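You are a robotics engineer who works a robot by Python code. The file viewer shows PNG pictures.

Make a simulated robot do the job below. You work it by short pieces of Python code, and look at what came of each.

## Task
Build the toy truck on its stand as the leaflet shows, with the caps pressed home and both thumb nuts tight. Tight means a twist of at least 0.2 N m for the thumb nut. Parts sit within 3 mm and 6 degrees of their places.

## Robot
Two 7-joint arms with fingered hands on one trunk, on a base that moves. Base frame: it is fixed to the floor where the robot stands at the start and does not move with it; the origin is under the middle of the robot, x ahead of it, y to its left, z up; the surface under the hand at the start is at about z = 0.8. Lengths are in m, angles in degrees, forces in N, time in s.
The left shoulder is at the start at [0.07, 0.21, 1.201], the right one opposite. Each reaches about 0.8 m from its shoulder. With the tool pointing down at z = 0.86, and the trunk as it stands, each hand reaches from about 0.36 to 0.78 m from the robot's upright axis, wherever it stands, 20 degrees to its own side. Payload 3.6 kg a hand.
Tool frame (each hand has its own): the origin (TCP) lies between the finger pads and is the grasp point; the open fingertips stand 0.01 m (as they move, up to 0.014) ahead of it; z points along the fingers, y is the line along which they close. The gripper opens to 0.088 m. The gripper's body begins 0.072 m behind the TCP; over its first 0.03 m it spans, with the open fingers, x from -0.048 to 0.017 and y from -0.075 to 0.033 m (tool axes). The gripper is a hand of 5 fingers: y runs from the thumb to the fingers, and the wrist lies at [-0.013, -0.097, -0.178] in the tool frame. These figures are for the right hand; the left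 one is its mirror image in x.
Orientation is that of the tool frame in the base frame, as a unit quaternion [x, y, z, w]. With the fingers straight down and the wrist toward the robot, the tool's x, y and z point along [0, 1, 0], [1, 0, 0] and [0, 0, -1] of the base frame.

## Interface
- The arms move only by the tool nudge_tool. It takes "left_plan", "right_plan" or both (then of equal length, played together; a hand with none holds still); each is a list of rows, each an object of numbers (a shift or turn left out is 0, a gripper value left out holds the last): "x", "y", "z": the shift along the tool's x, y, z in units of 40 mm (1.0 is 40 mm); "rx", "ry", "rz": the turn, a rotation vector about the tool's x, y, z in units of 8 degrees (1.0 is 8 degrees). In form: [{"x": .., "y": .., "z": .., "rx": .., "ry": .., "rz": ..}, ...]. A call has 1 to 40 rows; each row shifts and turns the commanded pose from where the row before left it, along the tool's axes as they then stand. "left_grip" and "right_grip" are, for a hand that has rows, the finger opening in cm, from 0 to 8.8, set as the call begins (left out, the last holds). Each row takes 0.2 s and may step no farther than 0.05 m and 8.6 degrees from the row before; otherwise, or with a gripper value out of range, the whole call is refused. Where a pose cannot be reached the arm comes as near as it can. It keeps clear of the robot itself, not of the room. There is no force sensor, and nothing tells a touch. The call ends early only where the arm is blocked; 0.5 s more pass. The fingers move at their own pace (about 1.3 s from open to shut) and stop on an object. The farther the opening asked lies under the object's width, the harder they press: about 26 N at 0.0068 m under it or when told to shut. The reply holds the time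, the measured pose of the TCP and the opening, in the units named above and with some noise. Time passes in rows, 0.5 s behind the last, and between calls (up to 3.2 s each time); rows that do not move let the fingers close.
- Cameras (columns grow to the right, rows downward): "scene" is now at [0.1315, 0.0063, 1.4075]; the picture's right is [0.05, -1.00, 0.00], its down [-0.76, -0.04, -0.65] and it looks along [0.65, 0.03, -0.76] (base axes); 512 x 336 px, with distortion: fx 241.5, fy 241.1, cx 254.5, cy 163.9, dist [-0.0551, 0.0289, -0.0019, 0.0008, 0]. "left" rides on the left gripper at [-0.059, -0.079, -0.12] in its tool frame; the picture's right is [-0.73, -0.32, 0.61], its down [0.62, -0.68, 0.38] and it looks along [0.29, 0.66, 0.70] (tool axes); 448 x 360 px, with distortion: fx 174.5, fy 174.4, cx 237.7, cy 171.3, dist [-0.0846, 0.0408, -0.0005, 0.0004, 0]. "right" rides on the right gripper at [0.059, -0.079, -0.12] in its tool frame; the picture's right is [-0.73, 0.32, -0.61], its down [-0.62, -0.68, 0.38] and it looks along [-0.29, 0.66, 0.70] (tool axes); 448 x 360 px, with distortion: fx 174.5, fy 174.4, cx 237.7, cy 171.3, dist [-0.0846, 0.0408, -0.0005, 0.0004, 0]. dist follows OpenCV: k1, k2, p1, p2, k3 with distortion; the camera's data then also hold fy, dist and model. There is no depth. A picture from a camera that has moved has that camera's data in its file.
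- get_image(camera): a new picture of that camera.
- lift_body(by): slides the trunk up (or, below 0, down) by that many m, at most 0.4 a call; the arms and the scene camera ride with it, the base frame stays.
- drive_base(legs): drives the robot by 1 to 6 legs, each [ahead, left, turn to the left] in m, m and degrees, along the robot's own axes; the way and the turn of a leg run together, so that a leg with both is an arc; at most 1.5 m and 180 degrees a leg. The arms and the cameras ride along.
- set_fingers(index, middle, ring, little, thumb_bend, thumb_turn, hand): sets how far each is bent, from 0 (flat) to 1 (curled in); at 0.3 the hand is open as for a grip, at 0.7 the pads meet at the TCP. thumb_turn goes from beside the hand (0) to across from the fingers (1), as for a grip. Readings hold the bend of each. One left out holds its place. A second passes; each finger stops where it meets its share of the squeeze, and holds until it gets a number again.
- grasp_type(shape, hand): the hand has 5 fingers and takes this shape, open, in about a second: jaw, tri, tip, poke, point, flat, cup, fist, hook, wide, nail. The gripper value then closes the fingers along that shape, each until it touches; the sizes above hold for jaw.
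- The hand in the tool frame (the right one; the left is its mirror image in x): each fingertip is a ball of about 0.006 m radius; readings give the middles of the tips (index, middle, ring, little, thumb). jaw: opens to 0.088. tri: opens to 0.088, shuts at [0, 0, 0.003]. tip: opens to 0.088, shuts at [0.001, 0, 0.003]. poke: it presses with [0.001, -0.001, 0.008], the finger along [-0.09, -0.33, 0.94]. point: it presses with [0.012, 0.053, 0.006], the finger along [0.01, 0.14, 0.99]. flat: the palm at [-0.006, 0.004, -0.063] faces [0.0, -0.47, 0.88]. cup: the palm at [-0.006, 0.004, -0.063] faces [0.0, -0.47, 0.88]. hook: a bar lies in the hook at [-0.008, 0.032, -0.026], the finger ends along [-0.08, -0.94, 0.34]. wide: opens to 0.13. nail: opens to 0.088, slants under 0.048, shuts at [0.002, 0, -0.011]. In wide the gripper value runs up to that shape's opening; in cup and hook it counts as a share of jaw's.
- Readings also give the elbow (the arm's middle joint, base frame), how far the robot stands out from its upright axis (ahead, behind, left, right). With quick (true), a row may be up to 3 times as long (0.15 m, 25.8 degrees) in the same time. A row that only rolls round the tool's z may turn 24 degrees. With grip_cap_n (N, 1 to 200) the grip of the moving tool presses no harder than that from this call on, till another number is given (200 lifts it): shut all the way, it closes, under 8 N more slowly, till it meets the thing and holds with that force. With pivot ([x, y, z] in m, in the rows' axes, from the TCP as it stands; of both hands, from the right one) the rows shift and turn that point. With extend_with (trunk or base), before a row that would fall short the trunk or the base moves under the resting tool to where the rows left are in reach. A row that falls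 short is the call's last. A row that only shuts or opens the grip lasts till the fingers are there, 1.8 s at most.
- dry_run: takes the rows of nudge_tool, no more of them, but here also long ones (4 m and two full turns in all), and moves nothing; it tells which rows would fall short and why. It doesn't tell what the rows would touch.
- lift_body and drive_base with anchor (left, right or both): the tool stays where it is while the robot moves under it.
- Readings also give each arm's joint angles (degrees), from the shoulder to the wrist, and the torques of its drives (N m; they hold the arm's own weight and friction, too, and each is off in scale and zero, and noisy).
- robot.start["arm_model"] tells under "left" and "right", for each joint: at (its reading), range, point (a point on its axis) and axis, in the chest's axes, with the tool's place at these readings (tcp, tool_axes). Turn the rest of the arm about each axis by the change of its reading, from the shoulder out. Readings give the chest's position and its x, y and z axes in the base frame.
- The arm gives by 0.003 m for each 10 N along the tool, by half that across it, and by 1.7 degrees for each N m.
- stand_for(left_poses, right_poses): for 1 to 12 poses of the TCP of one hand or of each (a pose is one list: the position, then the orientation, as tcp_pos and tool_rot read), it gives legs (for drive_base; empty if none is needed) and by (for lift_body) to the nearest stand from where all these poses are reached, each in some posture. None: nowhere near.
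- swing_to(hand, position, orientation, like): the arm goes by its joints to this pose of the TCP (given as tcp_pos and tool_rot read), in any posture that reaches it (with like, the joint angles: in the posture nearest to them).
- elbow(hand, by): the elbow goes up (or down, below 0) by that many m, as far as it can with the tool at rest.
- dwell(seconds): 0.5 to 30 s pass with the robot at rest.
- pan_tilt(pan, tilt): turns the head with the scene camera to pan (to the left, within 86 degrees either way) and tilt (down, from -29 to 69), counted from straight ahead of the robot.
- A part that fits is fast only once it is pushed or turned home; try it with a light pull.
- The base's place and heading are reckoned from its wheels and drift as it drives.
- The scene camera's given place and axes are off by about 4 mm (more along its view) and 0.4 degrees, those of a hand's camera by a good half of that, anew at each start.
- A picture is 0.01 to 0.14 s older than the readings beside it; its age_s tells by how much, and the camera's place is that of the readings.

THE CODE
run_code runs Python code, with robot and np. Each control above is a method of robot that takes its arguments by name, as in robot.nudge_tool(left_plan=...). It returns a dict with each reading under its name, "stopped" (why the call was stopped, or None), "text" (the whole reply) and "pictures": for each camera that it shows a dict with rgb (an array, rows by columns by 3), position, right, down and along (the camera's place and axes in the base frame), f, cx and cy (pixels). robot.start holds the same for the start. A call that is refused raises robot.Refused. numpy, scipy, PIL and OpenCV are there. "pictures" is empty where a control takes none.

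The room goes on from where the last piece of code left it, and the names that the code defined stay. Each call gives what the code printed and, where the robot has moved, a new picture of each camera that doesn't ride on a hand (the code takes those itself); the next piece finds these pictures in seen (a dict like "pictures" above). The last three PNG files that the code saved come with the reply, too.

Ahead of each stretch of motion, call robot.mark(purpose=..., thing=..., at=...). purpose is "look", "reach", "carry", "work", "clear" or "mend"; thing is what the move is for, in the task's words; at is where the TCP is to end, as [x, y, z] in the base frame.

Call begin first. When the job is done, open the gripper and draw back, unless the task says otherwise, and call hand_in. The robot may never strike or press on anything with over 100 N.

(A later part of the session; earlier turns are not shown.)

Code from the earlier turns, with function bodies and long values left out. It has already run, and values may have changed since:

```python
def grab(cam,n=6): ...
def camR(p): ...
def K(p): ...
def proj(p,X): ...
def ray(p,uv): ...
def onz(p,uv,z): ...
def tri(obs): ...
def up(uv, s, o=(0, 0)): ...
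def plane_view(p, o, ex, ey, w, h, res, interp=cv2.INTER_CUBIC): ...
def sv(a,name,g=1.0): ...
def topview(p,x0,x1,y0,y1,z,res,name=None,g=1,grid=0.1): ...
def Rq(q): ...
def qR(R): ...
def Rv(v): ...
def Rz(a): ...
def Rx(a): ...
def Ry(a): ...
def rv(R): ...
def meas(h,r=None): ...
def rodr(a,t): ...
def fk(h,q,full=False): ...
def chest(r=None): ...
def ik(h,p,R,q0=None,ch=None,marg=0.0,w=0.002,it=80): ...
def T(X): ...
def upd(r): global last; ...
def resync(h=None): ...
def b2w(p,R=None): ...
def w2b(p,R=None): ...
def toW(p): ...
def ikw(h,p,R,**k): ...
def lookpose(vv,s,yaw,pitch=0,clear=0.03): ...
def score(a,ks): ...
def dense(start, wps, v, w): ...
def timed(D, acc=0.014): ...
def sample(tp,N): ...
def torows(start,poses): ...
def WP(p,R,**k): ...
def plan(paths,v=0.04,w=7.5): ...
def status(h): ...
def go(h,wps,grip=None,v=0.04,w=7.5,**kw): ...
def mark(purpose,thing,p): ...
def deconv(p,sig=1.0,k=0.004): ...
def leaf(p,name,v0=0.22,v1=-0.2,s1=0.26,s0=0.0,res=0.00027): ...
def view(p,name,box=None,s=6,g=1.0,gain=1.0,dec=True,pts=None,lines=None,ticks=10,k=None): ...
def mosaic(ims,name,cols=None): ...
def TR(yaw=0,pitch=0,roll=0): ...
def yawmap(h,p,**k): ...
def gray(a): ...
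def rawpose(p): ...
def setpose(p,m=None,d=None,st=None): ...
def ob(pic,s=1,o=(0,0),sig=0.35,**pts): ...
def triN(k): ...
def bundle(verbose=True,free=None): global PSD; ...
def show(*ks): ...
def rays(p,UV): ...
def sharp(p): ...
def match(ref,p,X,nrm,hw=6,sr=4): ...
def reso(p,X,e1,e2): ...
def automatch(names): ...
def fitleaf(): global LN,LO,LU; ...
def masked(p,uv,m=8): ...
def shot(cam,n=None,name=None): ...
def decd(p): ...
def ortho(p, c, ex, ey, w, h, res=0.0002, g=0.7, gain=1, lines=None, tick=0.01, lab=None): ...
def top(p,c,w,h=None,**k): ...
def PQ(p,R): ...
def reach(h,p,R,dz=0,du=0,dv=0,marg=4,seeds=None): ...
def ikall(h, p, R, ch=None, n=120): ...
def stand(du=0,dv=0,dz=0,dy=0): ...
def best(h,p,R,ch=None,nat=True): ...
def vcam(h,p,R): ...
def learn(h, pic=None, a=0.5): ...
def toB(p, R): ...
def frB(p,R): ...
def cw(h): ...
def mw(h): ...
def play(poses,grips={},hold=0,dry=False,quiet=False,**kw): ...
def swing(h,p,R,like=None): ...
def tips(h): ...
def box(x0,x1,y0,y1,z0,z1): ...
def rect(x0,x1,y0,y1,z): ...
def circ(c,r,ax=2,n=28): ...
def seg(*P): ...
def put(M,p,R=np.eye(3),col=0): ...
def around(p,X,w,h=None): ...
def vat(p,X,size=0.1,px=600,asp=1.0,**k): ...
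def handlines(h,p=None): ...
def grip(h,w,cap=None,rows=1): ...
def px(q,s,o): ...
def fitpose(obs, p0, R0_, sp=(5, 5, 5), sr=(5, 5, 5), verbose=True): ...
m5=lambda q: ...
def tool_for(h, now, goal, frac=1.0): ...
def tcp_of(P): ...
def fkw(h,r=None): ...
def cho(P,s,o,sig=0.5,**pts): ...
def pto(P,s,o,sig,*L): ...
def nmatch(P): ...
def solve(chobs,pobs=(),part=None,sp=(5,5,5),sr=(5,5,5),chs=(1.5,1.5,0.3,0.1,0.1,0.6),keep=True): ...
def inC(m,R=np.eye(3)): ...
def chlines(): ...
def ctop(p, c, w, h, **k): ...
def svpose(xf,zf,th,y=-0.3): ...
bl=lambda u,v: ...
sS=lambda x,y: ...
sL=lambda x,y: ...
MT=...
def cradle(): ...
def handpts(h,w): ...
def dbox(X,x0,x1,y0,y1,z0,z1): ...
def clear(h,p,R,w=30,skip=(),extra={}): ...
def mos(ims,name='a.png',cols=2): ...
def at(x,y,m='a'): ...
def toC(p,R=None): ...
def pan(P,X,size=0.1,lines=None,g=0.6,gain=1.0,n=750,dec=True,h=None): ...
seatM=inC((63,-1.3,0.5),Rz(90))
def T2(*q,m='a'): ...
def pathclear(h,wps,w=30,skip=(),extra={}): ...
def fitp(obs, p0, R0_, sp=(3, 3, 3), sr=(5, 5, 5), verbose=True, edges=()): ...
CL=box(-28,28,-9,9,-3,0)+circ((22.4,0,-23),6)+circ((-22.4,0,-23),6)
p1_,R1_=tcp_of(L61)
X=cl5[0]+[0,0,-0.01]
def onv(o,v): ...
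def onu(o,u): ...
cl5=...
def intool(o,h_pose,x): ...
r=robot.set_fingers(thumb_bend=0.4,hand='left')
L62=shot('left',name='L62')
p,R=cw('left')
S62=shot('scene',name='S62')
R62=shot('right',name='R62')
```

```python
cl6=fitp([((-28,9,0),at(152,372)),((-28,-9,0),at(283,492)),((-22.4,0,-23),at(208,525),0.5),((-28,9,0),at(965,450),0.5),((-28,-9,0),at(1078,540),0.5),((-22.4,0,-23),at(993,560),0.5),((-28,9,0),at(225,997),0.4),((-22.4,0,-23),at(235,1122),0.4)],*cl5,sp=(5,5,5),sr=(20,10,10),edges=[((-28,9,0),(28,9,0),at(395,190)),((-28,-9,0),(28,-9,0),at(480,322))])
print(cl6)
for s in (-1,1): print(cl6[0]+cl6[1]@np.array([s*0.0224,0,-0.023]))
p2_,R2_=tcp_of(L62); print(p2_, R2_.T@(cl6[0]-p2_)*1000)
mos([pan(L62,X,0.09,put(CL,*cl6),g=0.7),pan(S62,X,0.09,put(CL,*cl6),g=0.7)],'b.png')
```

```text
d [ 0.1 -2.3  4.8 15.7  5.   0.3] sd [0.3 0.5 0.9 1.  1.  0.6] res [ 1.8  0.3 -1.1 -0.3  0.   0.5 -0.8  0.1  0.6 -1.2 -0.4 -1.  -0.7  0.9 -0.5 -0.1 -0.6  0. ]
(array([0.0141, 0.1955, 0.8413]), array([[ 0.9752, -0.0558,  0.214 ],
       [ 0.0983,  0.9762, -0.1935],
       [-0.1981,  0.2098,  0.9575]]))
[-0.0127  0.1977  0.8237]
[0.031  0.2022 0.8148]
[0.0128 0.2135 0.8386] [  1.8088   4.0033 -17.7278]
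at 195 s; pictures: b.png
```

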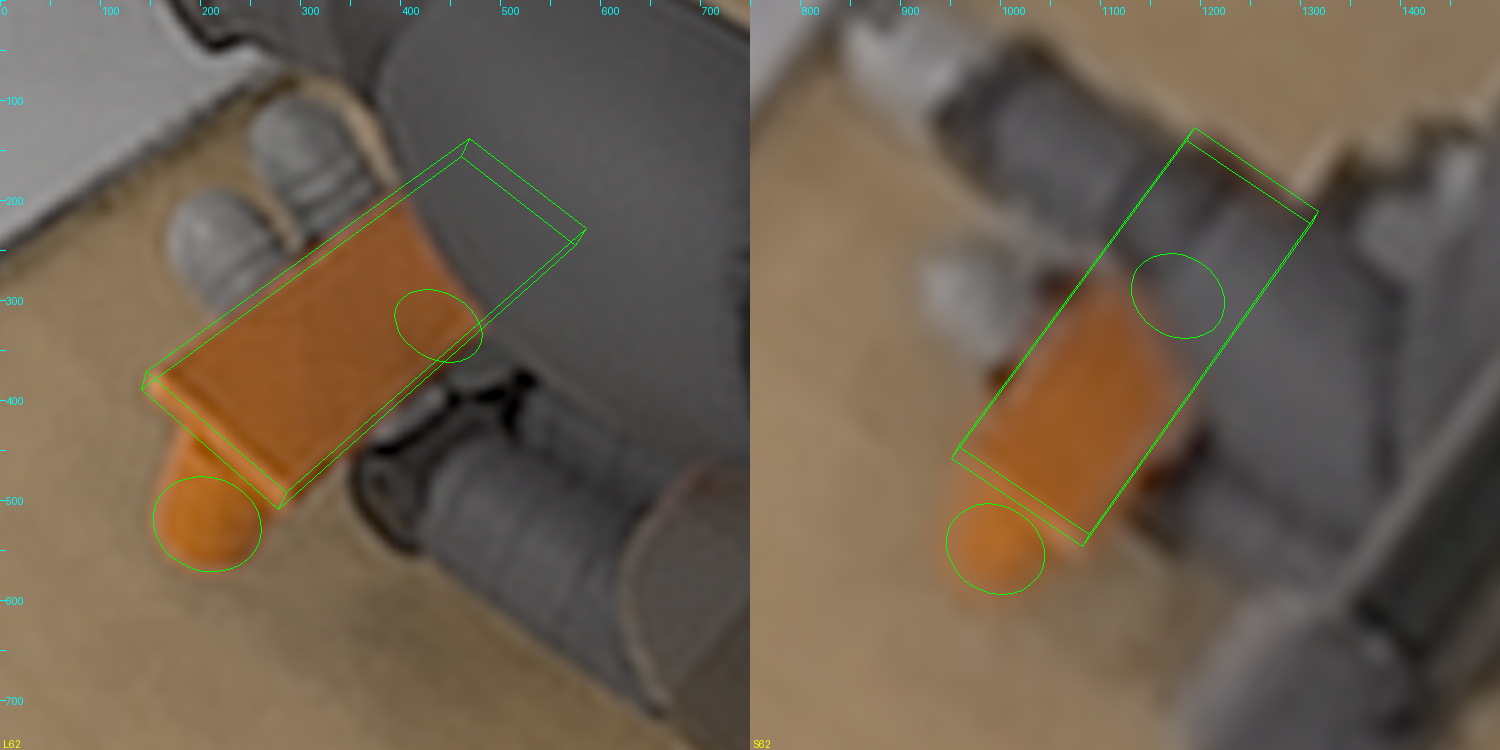

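```python
p,R=cw('left')
RB_=Rx(-12)@Ry(-3)@R
pA=np.array([p[0],p[1],0.8235]); pB=np.array([p[0],p[1],0.8162])
r=go('left',[WP(pA,RB_),WP(pB,RB_,v=0.004)],v=0.008,w=5)
tips('left')
L63=shot('left',name='L63'); S63=shot('scene',name='S63'); R63=shot('right',name='R63')
automatch(['L63','S63','R63']); bundle(False)
cl7=(np.array([0.012,0.200,0.8238]),Rz(4)); X=cl7[0]+[0,0,-0.01]; LL=put(CL,*cl7)
mos([pan(L63,X,0.09,LL,g=0.7),pan(S63,X,0.09,LL,g=0.7),pan(L63,X,0.09,g=0.7),pan(R63,X,0.15,LL,g=0.7)])
```

```text
left tcp [0.0121 0.2143 0.8156] err mm [ 0.4  0.5 -0.6] deg [ 0.1 -0.   0. ] w 0.0245 q [94.0, 28.0, -141.5, 119.4, 65.2, -67.2, 23.2]
fingers 0.0245 bend [0.73, 0.74, 1.0, 1.0, 0.42, 1.0] tips [[-6.4, -1.2, 0.2], [8.0, -5.8, -1.1], [21.0, -3.0, -55.0], [31.4, -5.0, -58.3], [5.2, -40.7, 2.7]]
at 196 s; pictures: scene, a.png
```

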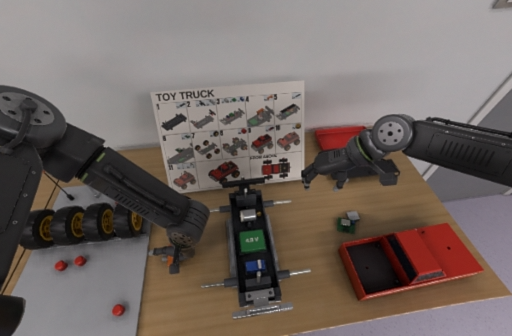

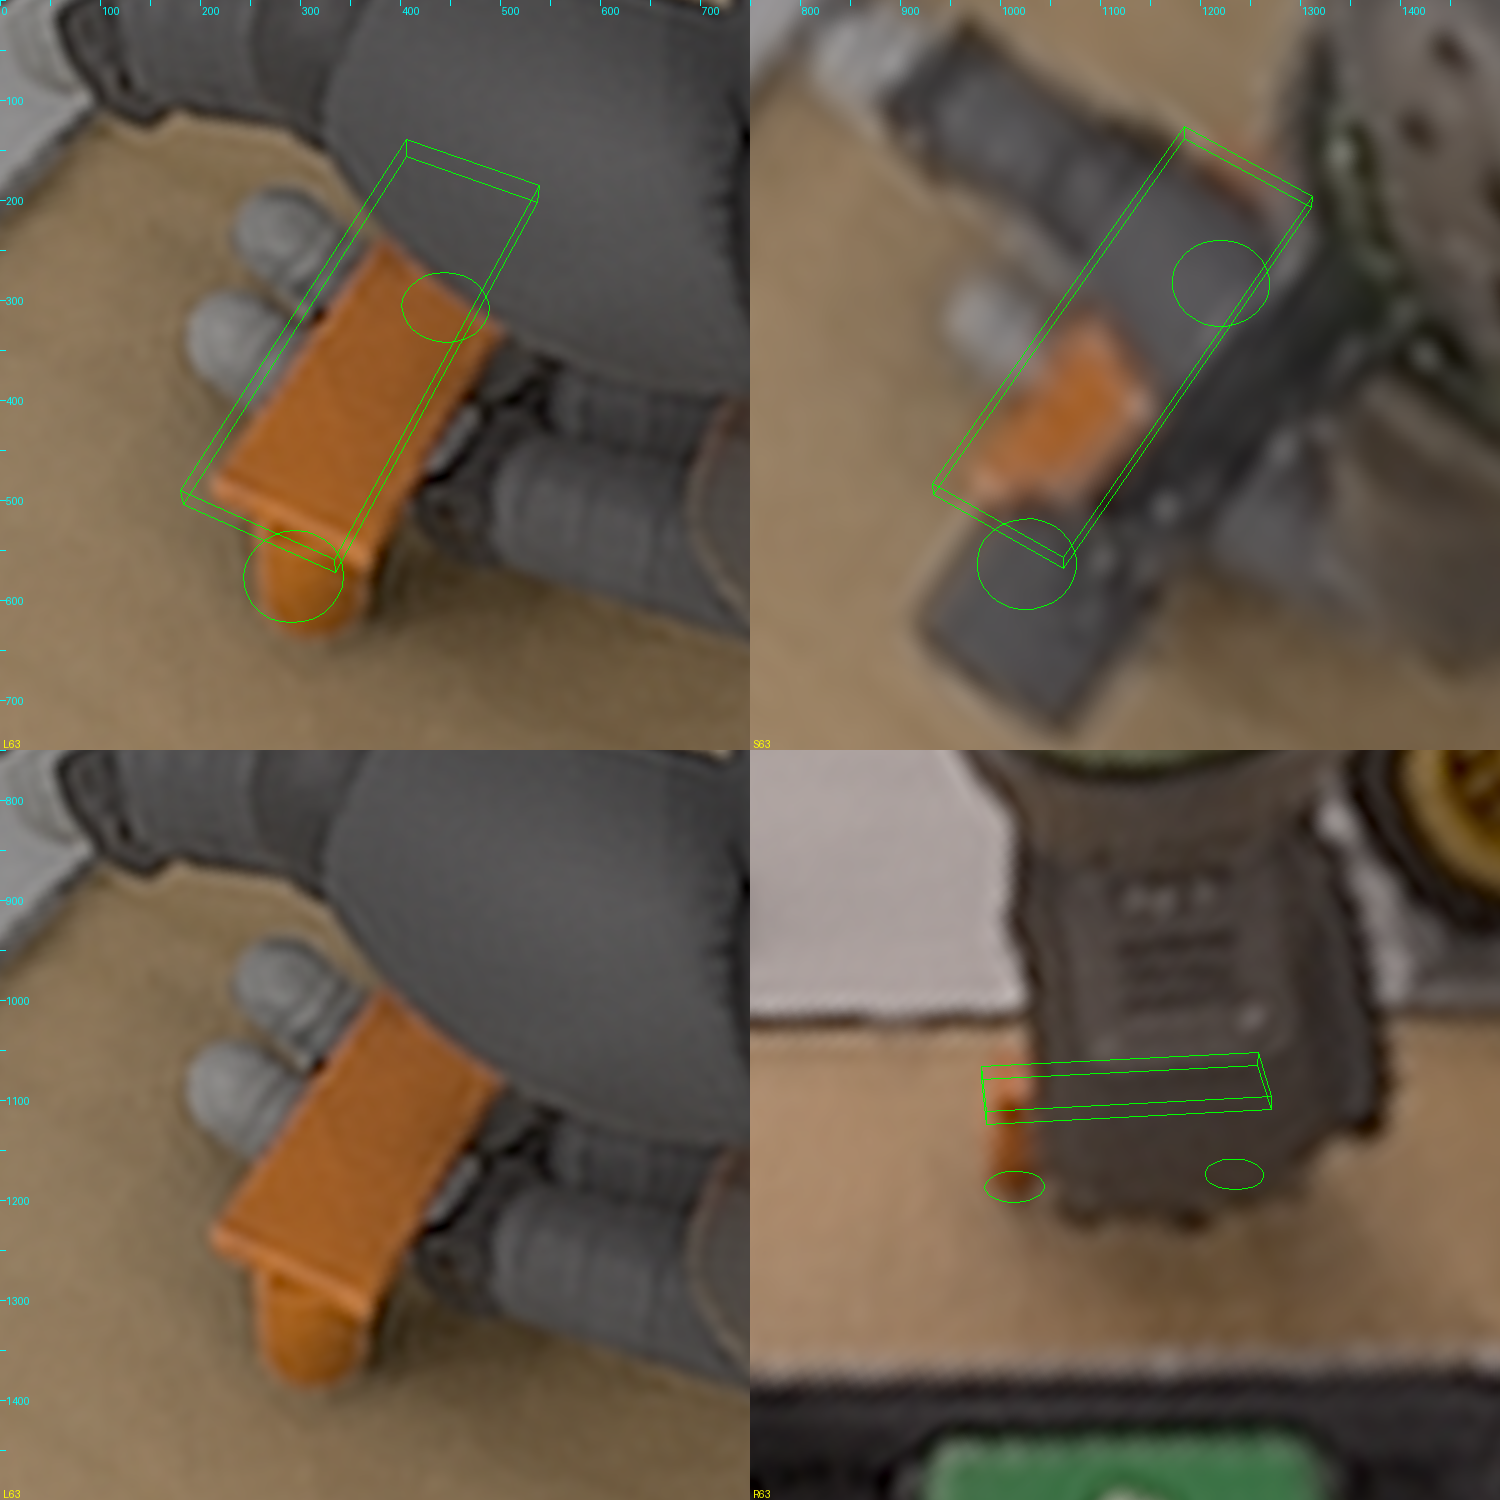

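```python
r=robot.set_fingers(index=0.68,middle=0.68,hand='left'); upd(r); status('left'); tips('left')
L64=shot('left',name='L64'); R64=shot('right',name='R64')
automatch(['L64','R64']); bundle(False)
cl7=(np.array([0.0135,0.1975,0.8238]),Rz(2)); LL=put(CL,*cl7)
mos([pan(L64,X,0.09,LL,g=0.7),pan(R64,X,0.15,LL,g=0.7)])
```

```text
left tcp [0.012  0.2143 0.818 ] err mm [0.4 0.5 1.8] deg [-0.3 -0.1 -0.2] w 0.0343 q [94.1, 28.2, -141.5, 119.6, 65.1, -67.1, 23.3]
fingers 0.0343 bend [0.68, 0.71, 1.0, 1.0, 0.37, 1.0] tips [[-5.3, 8.3, 3.0], [9.5, 4.0, 2.1], [21.0, -3.0, -55.0], [31.4, -5.0, -58.3], [5.2, -40.7, 2.7]]
at 198 s; pictures: scene, a.png
```

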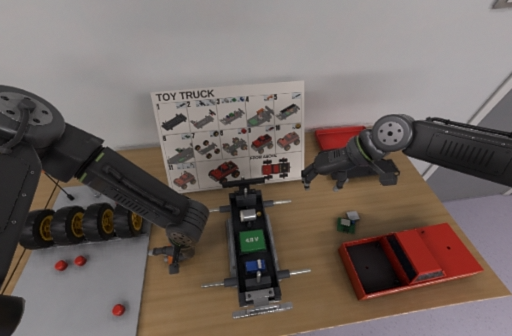

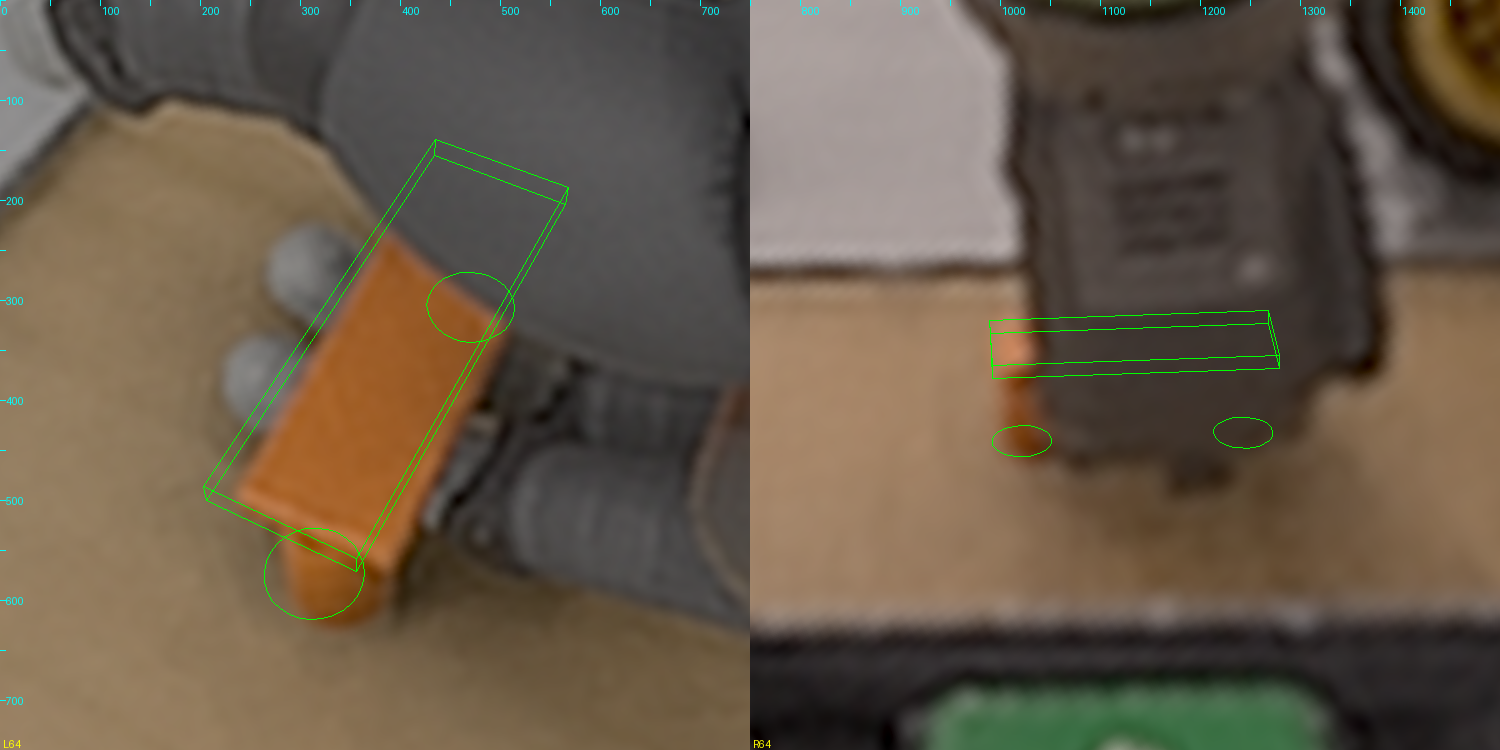

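```python
p,R=cw('left')
RC=Rx(-5)@R
mark('clear','clamp',p+[0,-0.038,0.002])
r=go('left',[WP(np.array([p[0]+0.0005,p[1]-0.006,0.818]),Rx(-4)@R),WP(np.array([p[0]+0.0005,p[1]-0.038,0.818]),RC)],v=0.008,w=4)
tips('left')
L65=shot('left',name='L65'); R65=shot('right',name='R65'); S65=shot('scene',name='S65')
automatch(['L65','R65','S65']); bundle(False)
mos([pan(L65,X,0.12,LL,g=0.7),pan(S65,X,0.12,LL,g=0.7)])
```

```text
left tcp [0.0125 0.1762 0.8185] err mm [0.4 0.4 0.5] deg [ 0.3  0.  -0. ] w 0.0335 q [90.1, 28.1, -134.7, 118.0, 64.4, -68.2, 22.9]
fingers 0.0335 bend [0.68, 0.68, 1.0, 1.0, 0.41, 1.0] tips [[-5.3, 8.3, 3.0], [9.1, 7.3, 4.4], [21.0, -3.0, -55.0], [31.4, -5.0, -58.3], [5.3, -38.8, 3.0]]
at 199 s; pictures: scene, a.png
```

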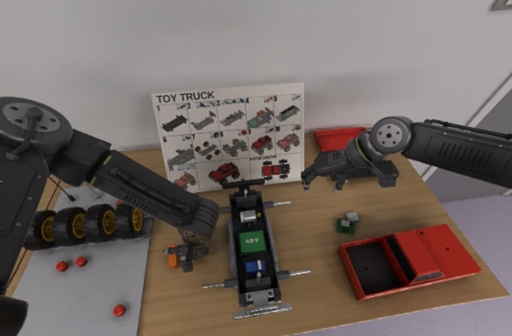

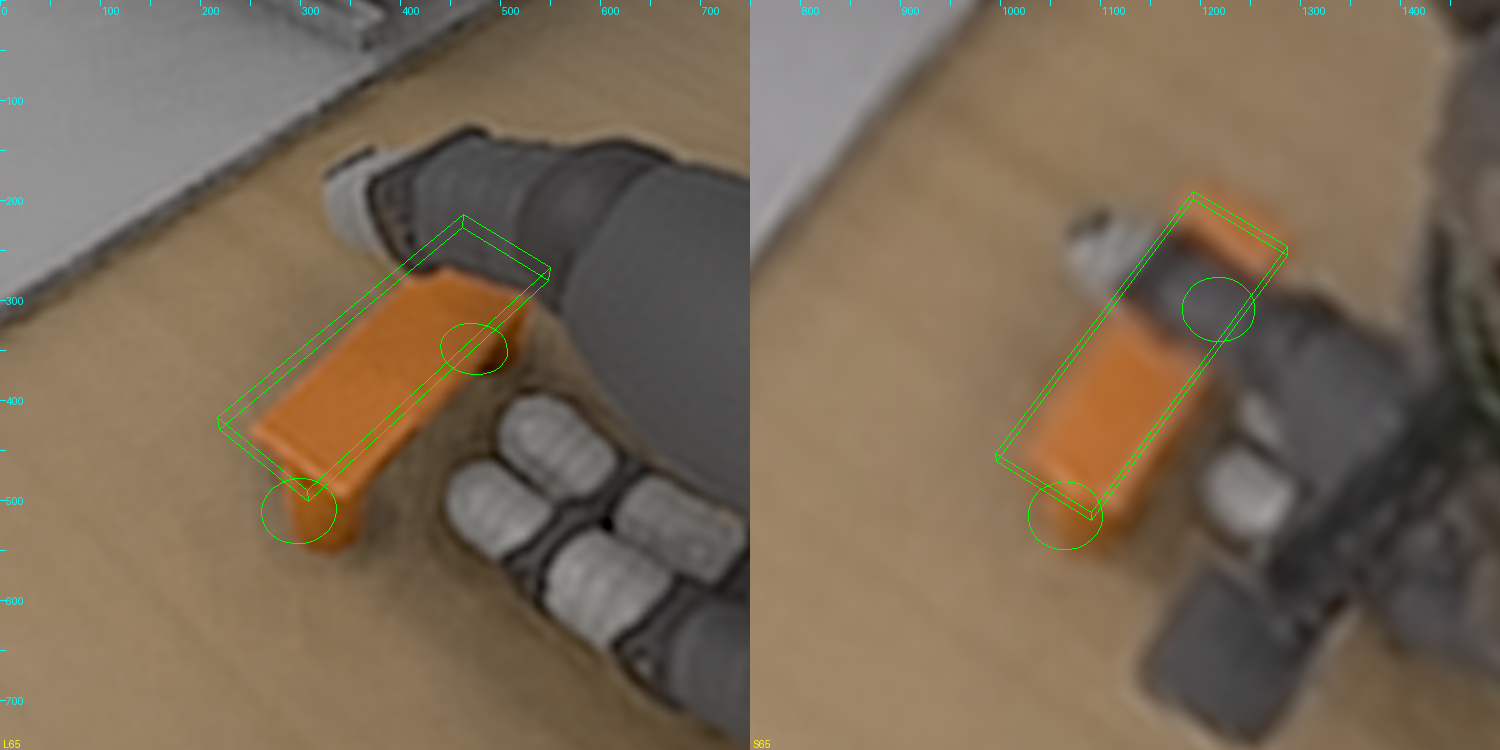

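```python
cl8=fitp([((-28,9,0),at(252,428)),((-28,-9,0),at(343,490)),((-22.4,0,-23),at(325,522),0.5),((-28,9,0),at(1022,465),0.5),((-28,-9,0),at(1115,515),0.5),((28,9,0),at(1198,185),0.5),((28,-9,0),at(1290,235),0.5)],*cl7,sp=(5,5,1),sr=(0.3,0.3,10),edges=[((-28,9,0),(28,9,0),at(410,278)),((-28,-9,0),(28,-9,0),at(530,300))])
print(cl8); yawc=np.degrees(np.arctan2(cl8[1][1,0],cl8[1][0,0])); print(yawc)
leg=cl8[0]+cl8[1]@np.array([-0.0224,0,0])
Rk=TR(-90+yawc)
hv=np.array([leg[0],leg[1],0.852])
p,R=cw('left')
path=[WP(p+[0,-0.002,0.022],Rx(-6)@R),WP(hv+[0.006,-0.006,0.006],TR(-90+yawc/2,-18)),WP(hv,Rk)]
print(best('left',hv,Rk),best('left',hv-[0,0,0.037],Rk))
mark('reach','clamp',np.array([leg[0],leg[1],0.8145]))
r=go('left',path,v=0.025)
r=robot.grasp_type(shape='tip',hand='left'); upd(r); tips('left')
L66=shot('left',name='L66'); S66=shot('scene',name='S66'); R66=shot('right',name='R66')
automatch(['L66','R66','S66']); bundle(False)
LL=put(CL,*cl8); X=cl8[0]+[0,0,-0.005]
mos([pan(L66,X,0.1,LL,g=0.7),pan(S66,X,0.12,LL,g=0.7),pan(R66,X+[0,0,0.03],0.16,LL,g=0.7)])
```

```text
d [ 2.8 -2.1 -1.1 -0.1  0.2  3.4] sd [0.4 0.5 0.9 0.3 0.3 0.5] res [ 1.7  0.5 -0.4 -2.2 -1.   1.9 -0.3 -0.9  0.6 -1.1  0.8 -0.3  1.3 -0.7  0.8  0.2]
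(array([0.0163, 0.1954, 0.8227]), array([[ 0.9956, -0.0935,  0.0028],
       [ 0.0934,  0.9956,  0.0024],
       [-0.003 , -0.0022,  1.    ]]))
5.3617978681069465
(14, [-17, 54, -7, 130, 71, -65, -42], [-0.22, 0.49, 1.03]) (20, [-17, 53, -12, 124, 69, -60, -46], [-0.22, 0.48, 1.03])
left tcp [-0.0056  0.1951  0.8509] err mm [ 0.4  1.8 -1.1] deg [ 0.1 -0.1 -0.1] w 0.0334 q [81.5, 79.0, -121.9, 130.5, 77.6, -26.6, -26.7]
tip 0.0819 bend [0.33, 0.91, 0.97, 0.98, 0.3, 0.97] tips [[-1.2, 48.0, 1.6], [8.5, -3.9, -36.6], [20.8, -5.7, -48.2], [31.3, -7.2, -53.5], [-0.8, -50.5, 1.0]]
at 203 s; pictures: scene, a.png
```

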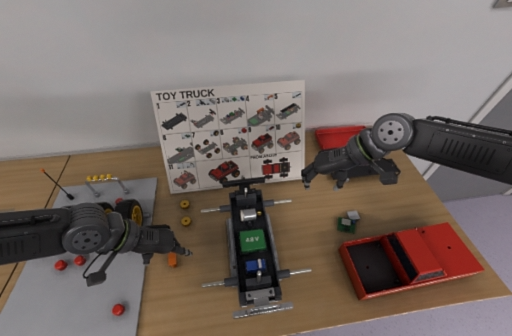

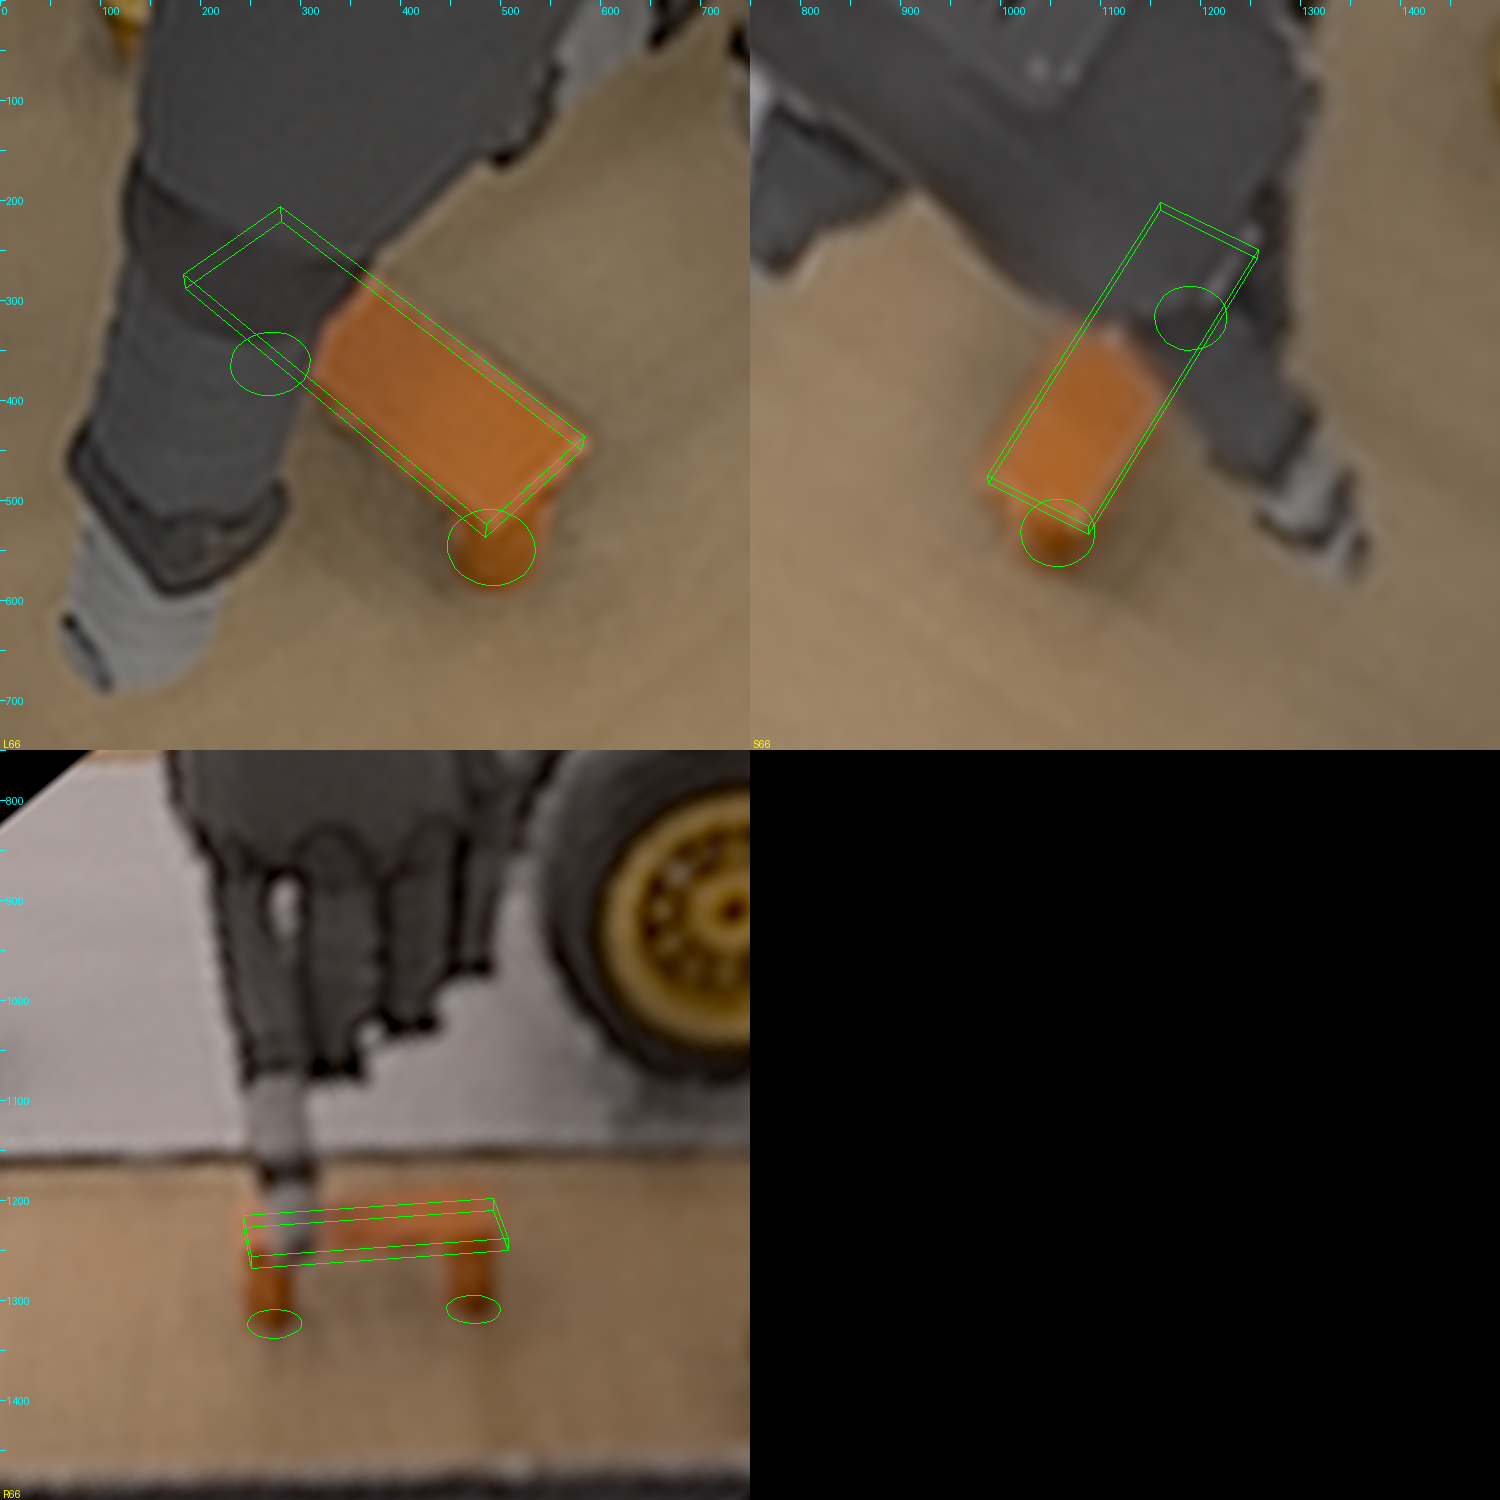

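```python
cl8=(np.array([0.0164,0.1955,0.8238]),Rz(5.0))
leg=cl8[0]+cl8[1]@np.array([-0.0224,0,0])
Rk=TR(-85)
pk=np.array([leg[0],leg[1],0.8145])+Rk@np.array([0.001,0,0])+[-0.0003,-0.0010,0.0003]
r=go('left',[WP(pk,Rk)],grip=2.8,v=0.012)
tips('left')
L67=shot('left',name='L67'); R67=shot('right',name='R67')
automatch(['L67','R67']); bundle(False)
p7,R7=tcp_of(L67); print(p7,'leg in tool',R7.T@(leg-p7)*1000)
LL=put(CL,*cl8); X=leg+[0.005,0,-0.008]
mos([pan(L67,X,0.08,LL,g=0.7),pan(R67,X,0.1,LL,g=0.7)])
```

```text
left tcp [-0.0058  0.1938  0.8134] err mm [-0.5  1.1 -1.4] deg [-0.  -0.  -0.3] w 0.0306 q [78.4, 75.3, -124.0, 126.3, 75.2, -21.9, -26.5]
tip 0.0306 bend [0.61, 0.94, 0.95, 0.96, 0.54, 1.0] tips [[0.0, 16.0, 3.3], [6.9, -3.3, -39.8], [20.3, -5.1, -47.3], [30.2, -6.7, -51.6], [0.1, -23.5, 2.1]]
[-0.0059  0.1943  0.814 ] leg in tool [-0.0635  0.6953 -9.771 ]
at 205 s; pictures: scene, a.png
```

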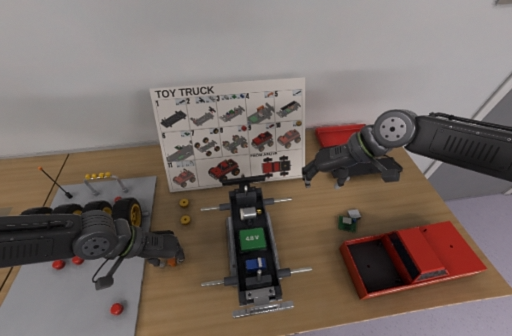

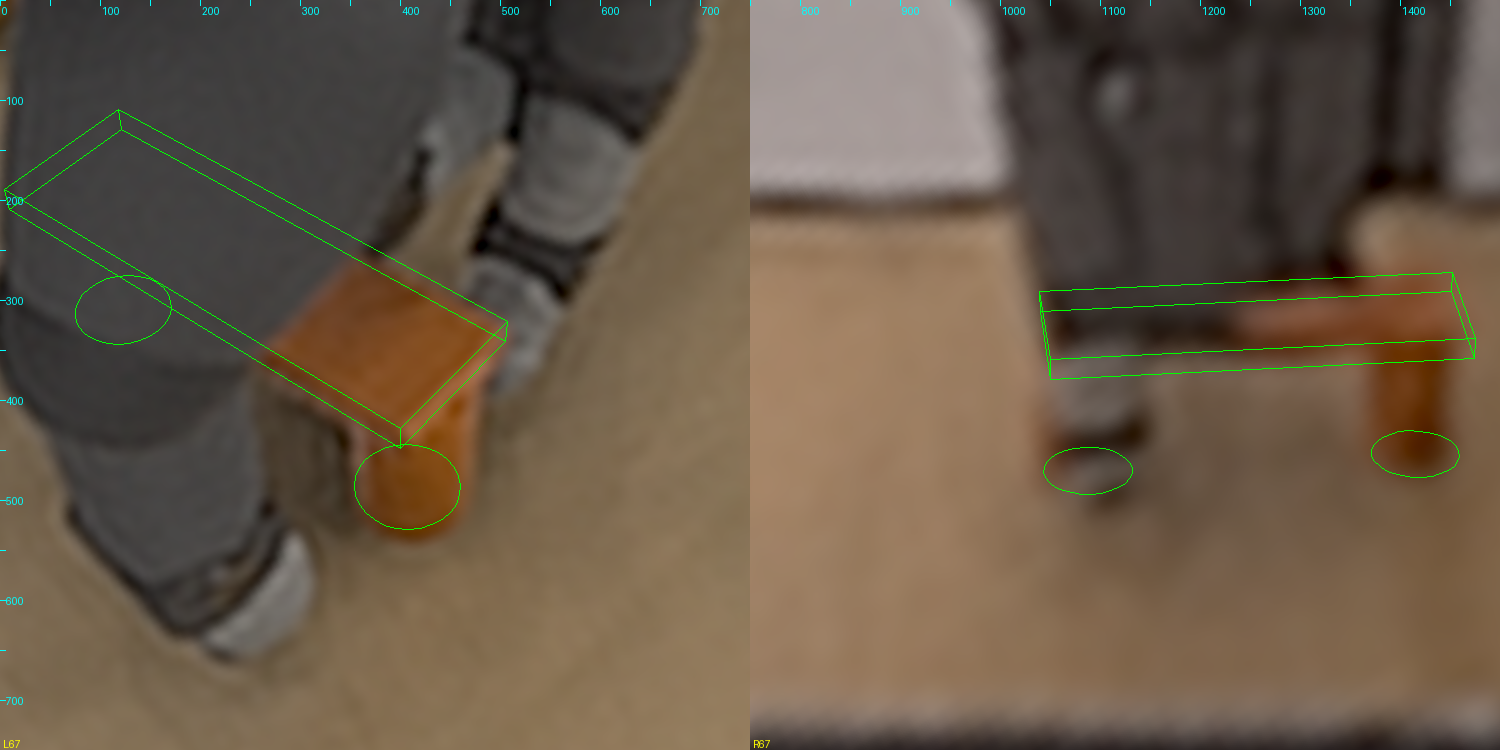

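```python
r=grip('left',0,7)
L68=shot('left',name='L68'); R68=shot('right',name='R68')
automatch(['L68','R68']); bundle(False)
mos([pan(L68,X,0.08,LL,g=0.7),pan(R68,X,0.1,LL,g=0.7)])
```

```text
left tcp [-0.0057  0.1939  0.8134] err mm [-0.6  1.2 -1.4] deg [-0.  -0.  -0.3] w 0.0086 q [78.4, 75.3, -124.0, 126.3, 75.3, -21.9, -26.6]
tip 0.0086 bend [0.66, 0.97, 0.98, 0.99, 0.66, 1.0] tips [[-2.3, 8.0, 3.5], [7.4, -3.4, -45.0], [21.4, -5.5, -51.2], [31.0, -7.3, -55.0], [0.2, -10.7, 1.5]]
at 207 s; pictures: scene, a.png
```

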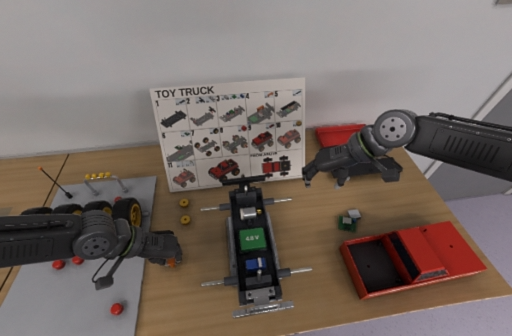

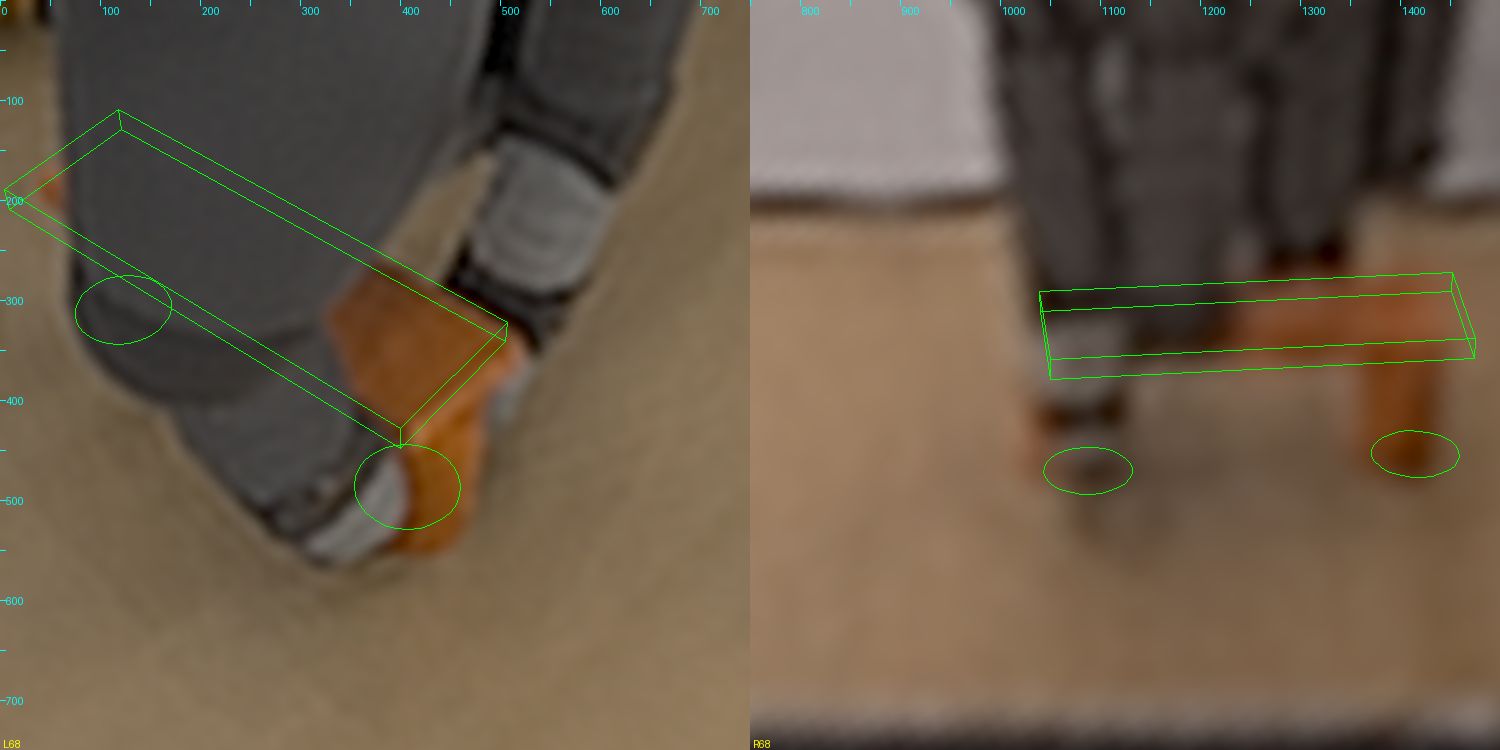

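```python
p,R=cw('left')
mark('carry','clamp',inC((41,-1,8))[0])
r=go('left',[WP(p+[0,0,0.012],R)],v=0.008)
tips('left')
L69=shot('left',name='L69'); R69=shot('right',name='R69'); S69=shot('scene',name='S69')
automatch(['L69','R69','S69']); bundle(False)
p8,R8_=tcp_of(L68); p9,R9_=tcp_of(L69)
g0=(cl8[0]+[-0.0015,0,0],cl8[1]); inh=(R8_.T@(g0[0]-p8),R8_.T@g0[1]); cl9=(p9+R9_@inh[0],R9_@inh[1])
LL=put(CL,*cl9); X=p9+[0.008,0,0]
mos([pan(L69,X,0.09,LL,g=0.7),pan(R69,X,0.1,LL,g=0.7),pan(S69,X,0.1,LL,g=0.7)])
```

```text
left tcp [-0.0066  0.1933  0.8258] err mm [-1.5  0.6 -1. ] deg [-0.  -0.  -0.3] w 0.008 q [79.7, 76.7, -123.2, 128.1, 76.3, -23.9, -26.8]
tip 0.008 bend [0.67, 1.0, 1.0, 1.0, 0.66, 1.0] tips [[-1.3, 9.5, 3.4], [5.9, -2.4, -48.4], [21.4, -3.8, -53.5], [30.7, -4.7, -58.9], [0.2, -10.7, 1.5]]
at 208 s; pictures: scene, a.png
```

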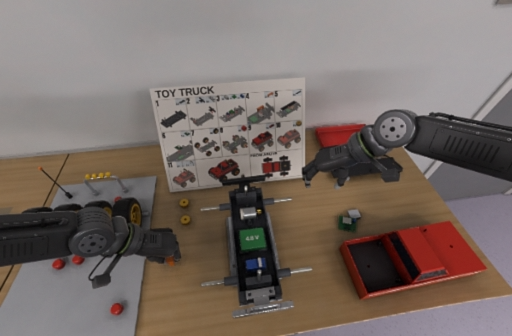

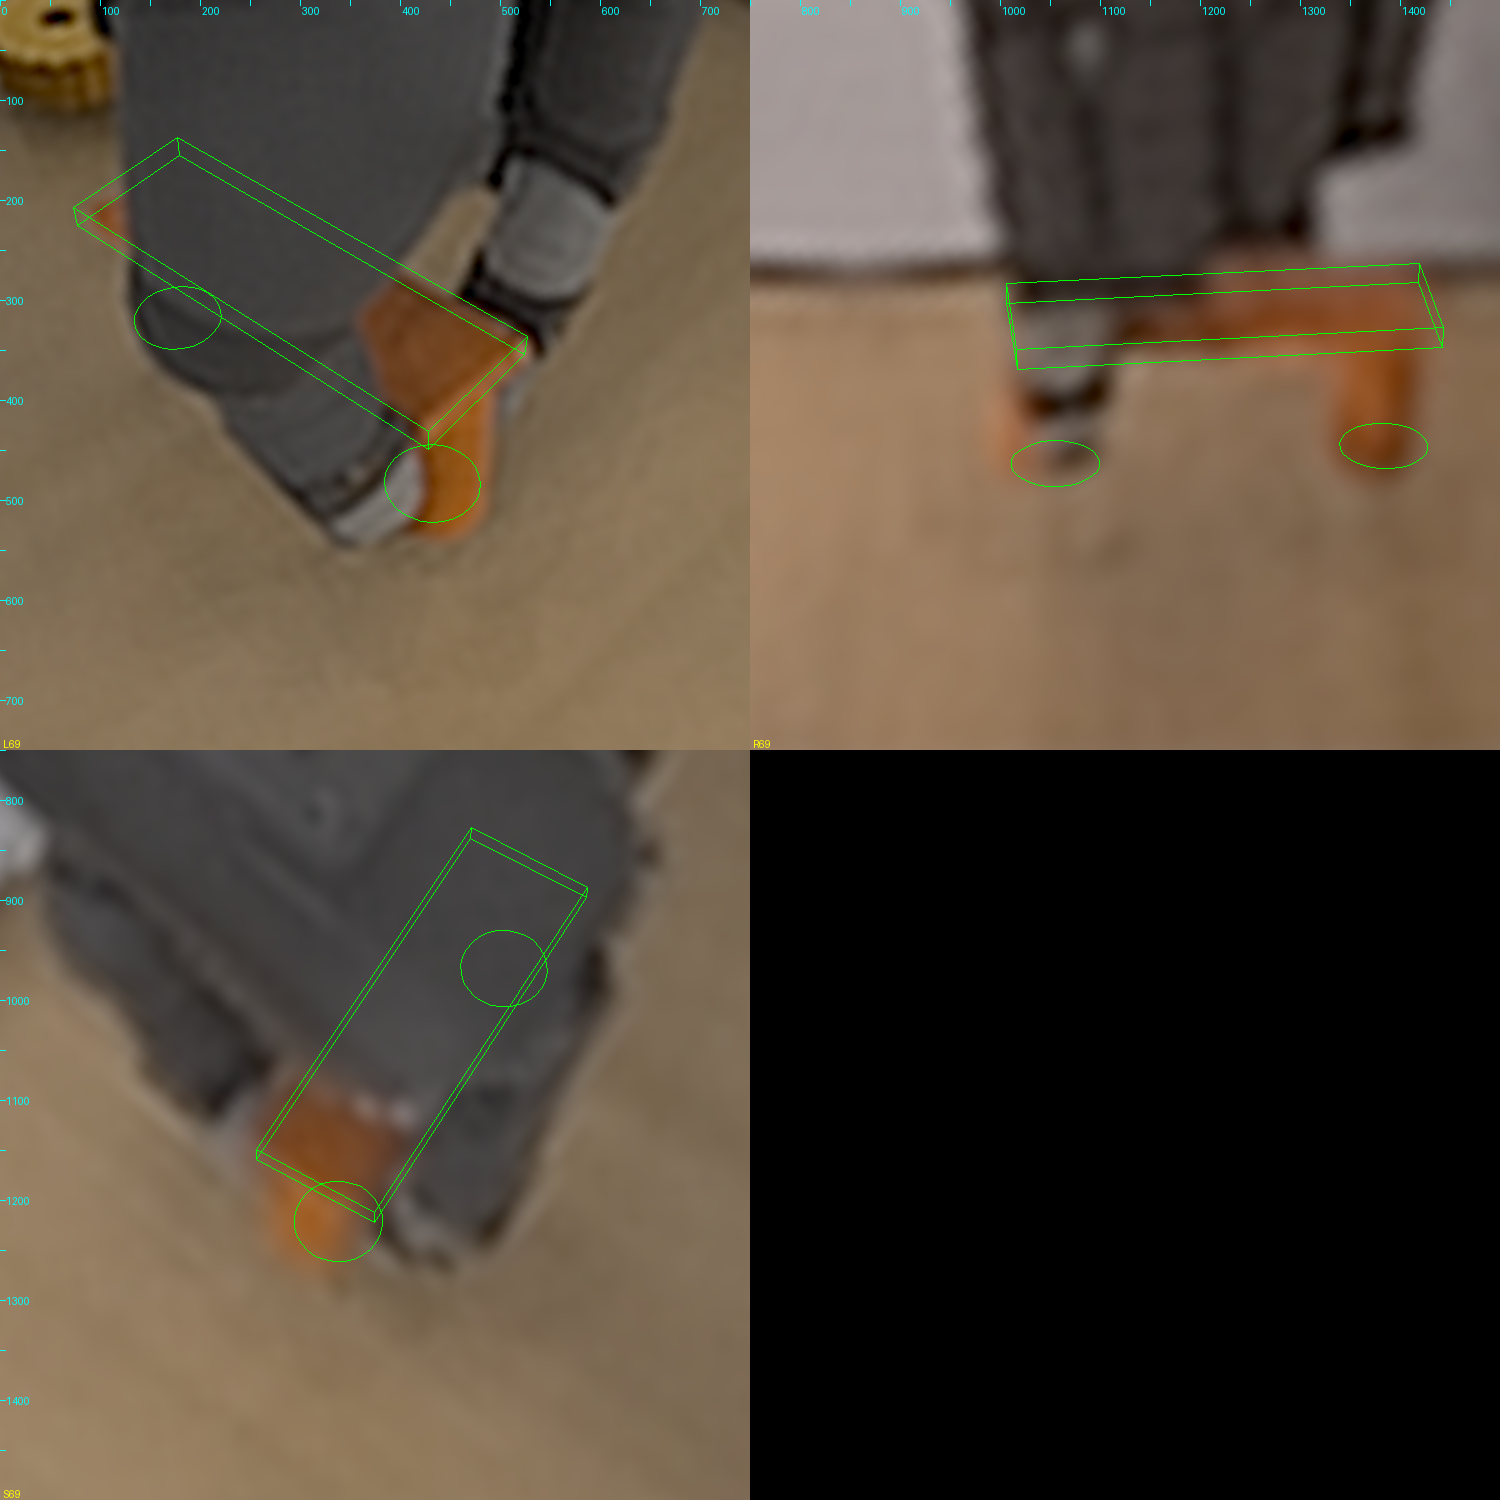

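```python
PEG=[np.array([40.8,-1.0,2.3]),np.array([85.6,-1.0,2.3])]
Rk=TR(-90)
hv=inC((42.3,-1.0,22))[0]
path=[WP(np.array([0.0,0.17,0.885]),TR(-86)),WP(np.array([0.04,0.04,0.915]),Rk),WP(hv+[0,0.002,0.012],Rk),WP(hv,Rk,v=0.01)]
print(pathclear('left',path,10))
r=go('left',path,v=0.035)
tips('left')
L70=shot('left',name='L70'); R70=shot('right',name='R70'); S70=shot('scene',name='S70')
automatch(['L70','R70','S70']); bundle(False)
p0_,R0_=tcp_of(L70); cl10=(p0_+R0_@inh[0],R0_@inh[1])
def pegl(): return sum([put(circ(q,2.5)+seg(q,q-[0,0,8]),*inC((0,0,0)),col=1) for q in PEG],[])
LL=put(CL,*cl10)+pegl()+put(MT,*seatM,col=2); X=inC((58,-1,14))[0]
mos([pan(L70,X,0.09,LL,g=0.6),pan(R70,X,0.09,LL,g=0.6),pan(S70,X,0.09,LL,g=0.6),pan(R70,X,0.09,g=0.6)])
```

```text
[(26, 'table', 9), (49, 'table', 9), (72, 'axR', 16), (56, 'stand', 0), (35, 'stand', 0), (32, 'chassis', 0), (30, 'chassis', 9), (24, 'chassis', 9), (19, 'chassis', 9), (11, 'chassis', 9)]
left tcp [ 0.0504 -0.0053  0.8904] err mm [-0.3 -0.5 -0.9] deg [ 0.  -0.1 -0.1] w 0.008 q [83.2, 39.9, -108.5, 115.3, 74.2, -34.8, 0.8]
tip 0.008 bend [0.67, 1.0, 1.0, 1.0, 0.66, 1.0] tips [[-1.3, 9.5, 3.4], [5.9, -2.4, -48.4], [21.0, -4.2, -54.8], [30.6, -4.1, -59.9], [-0.8, -10.9, 1.7]]
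at 210 s; pictures: scene, a.png
```

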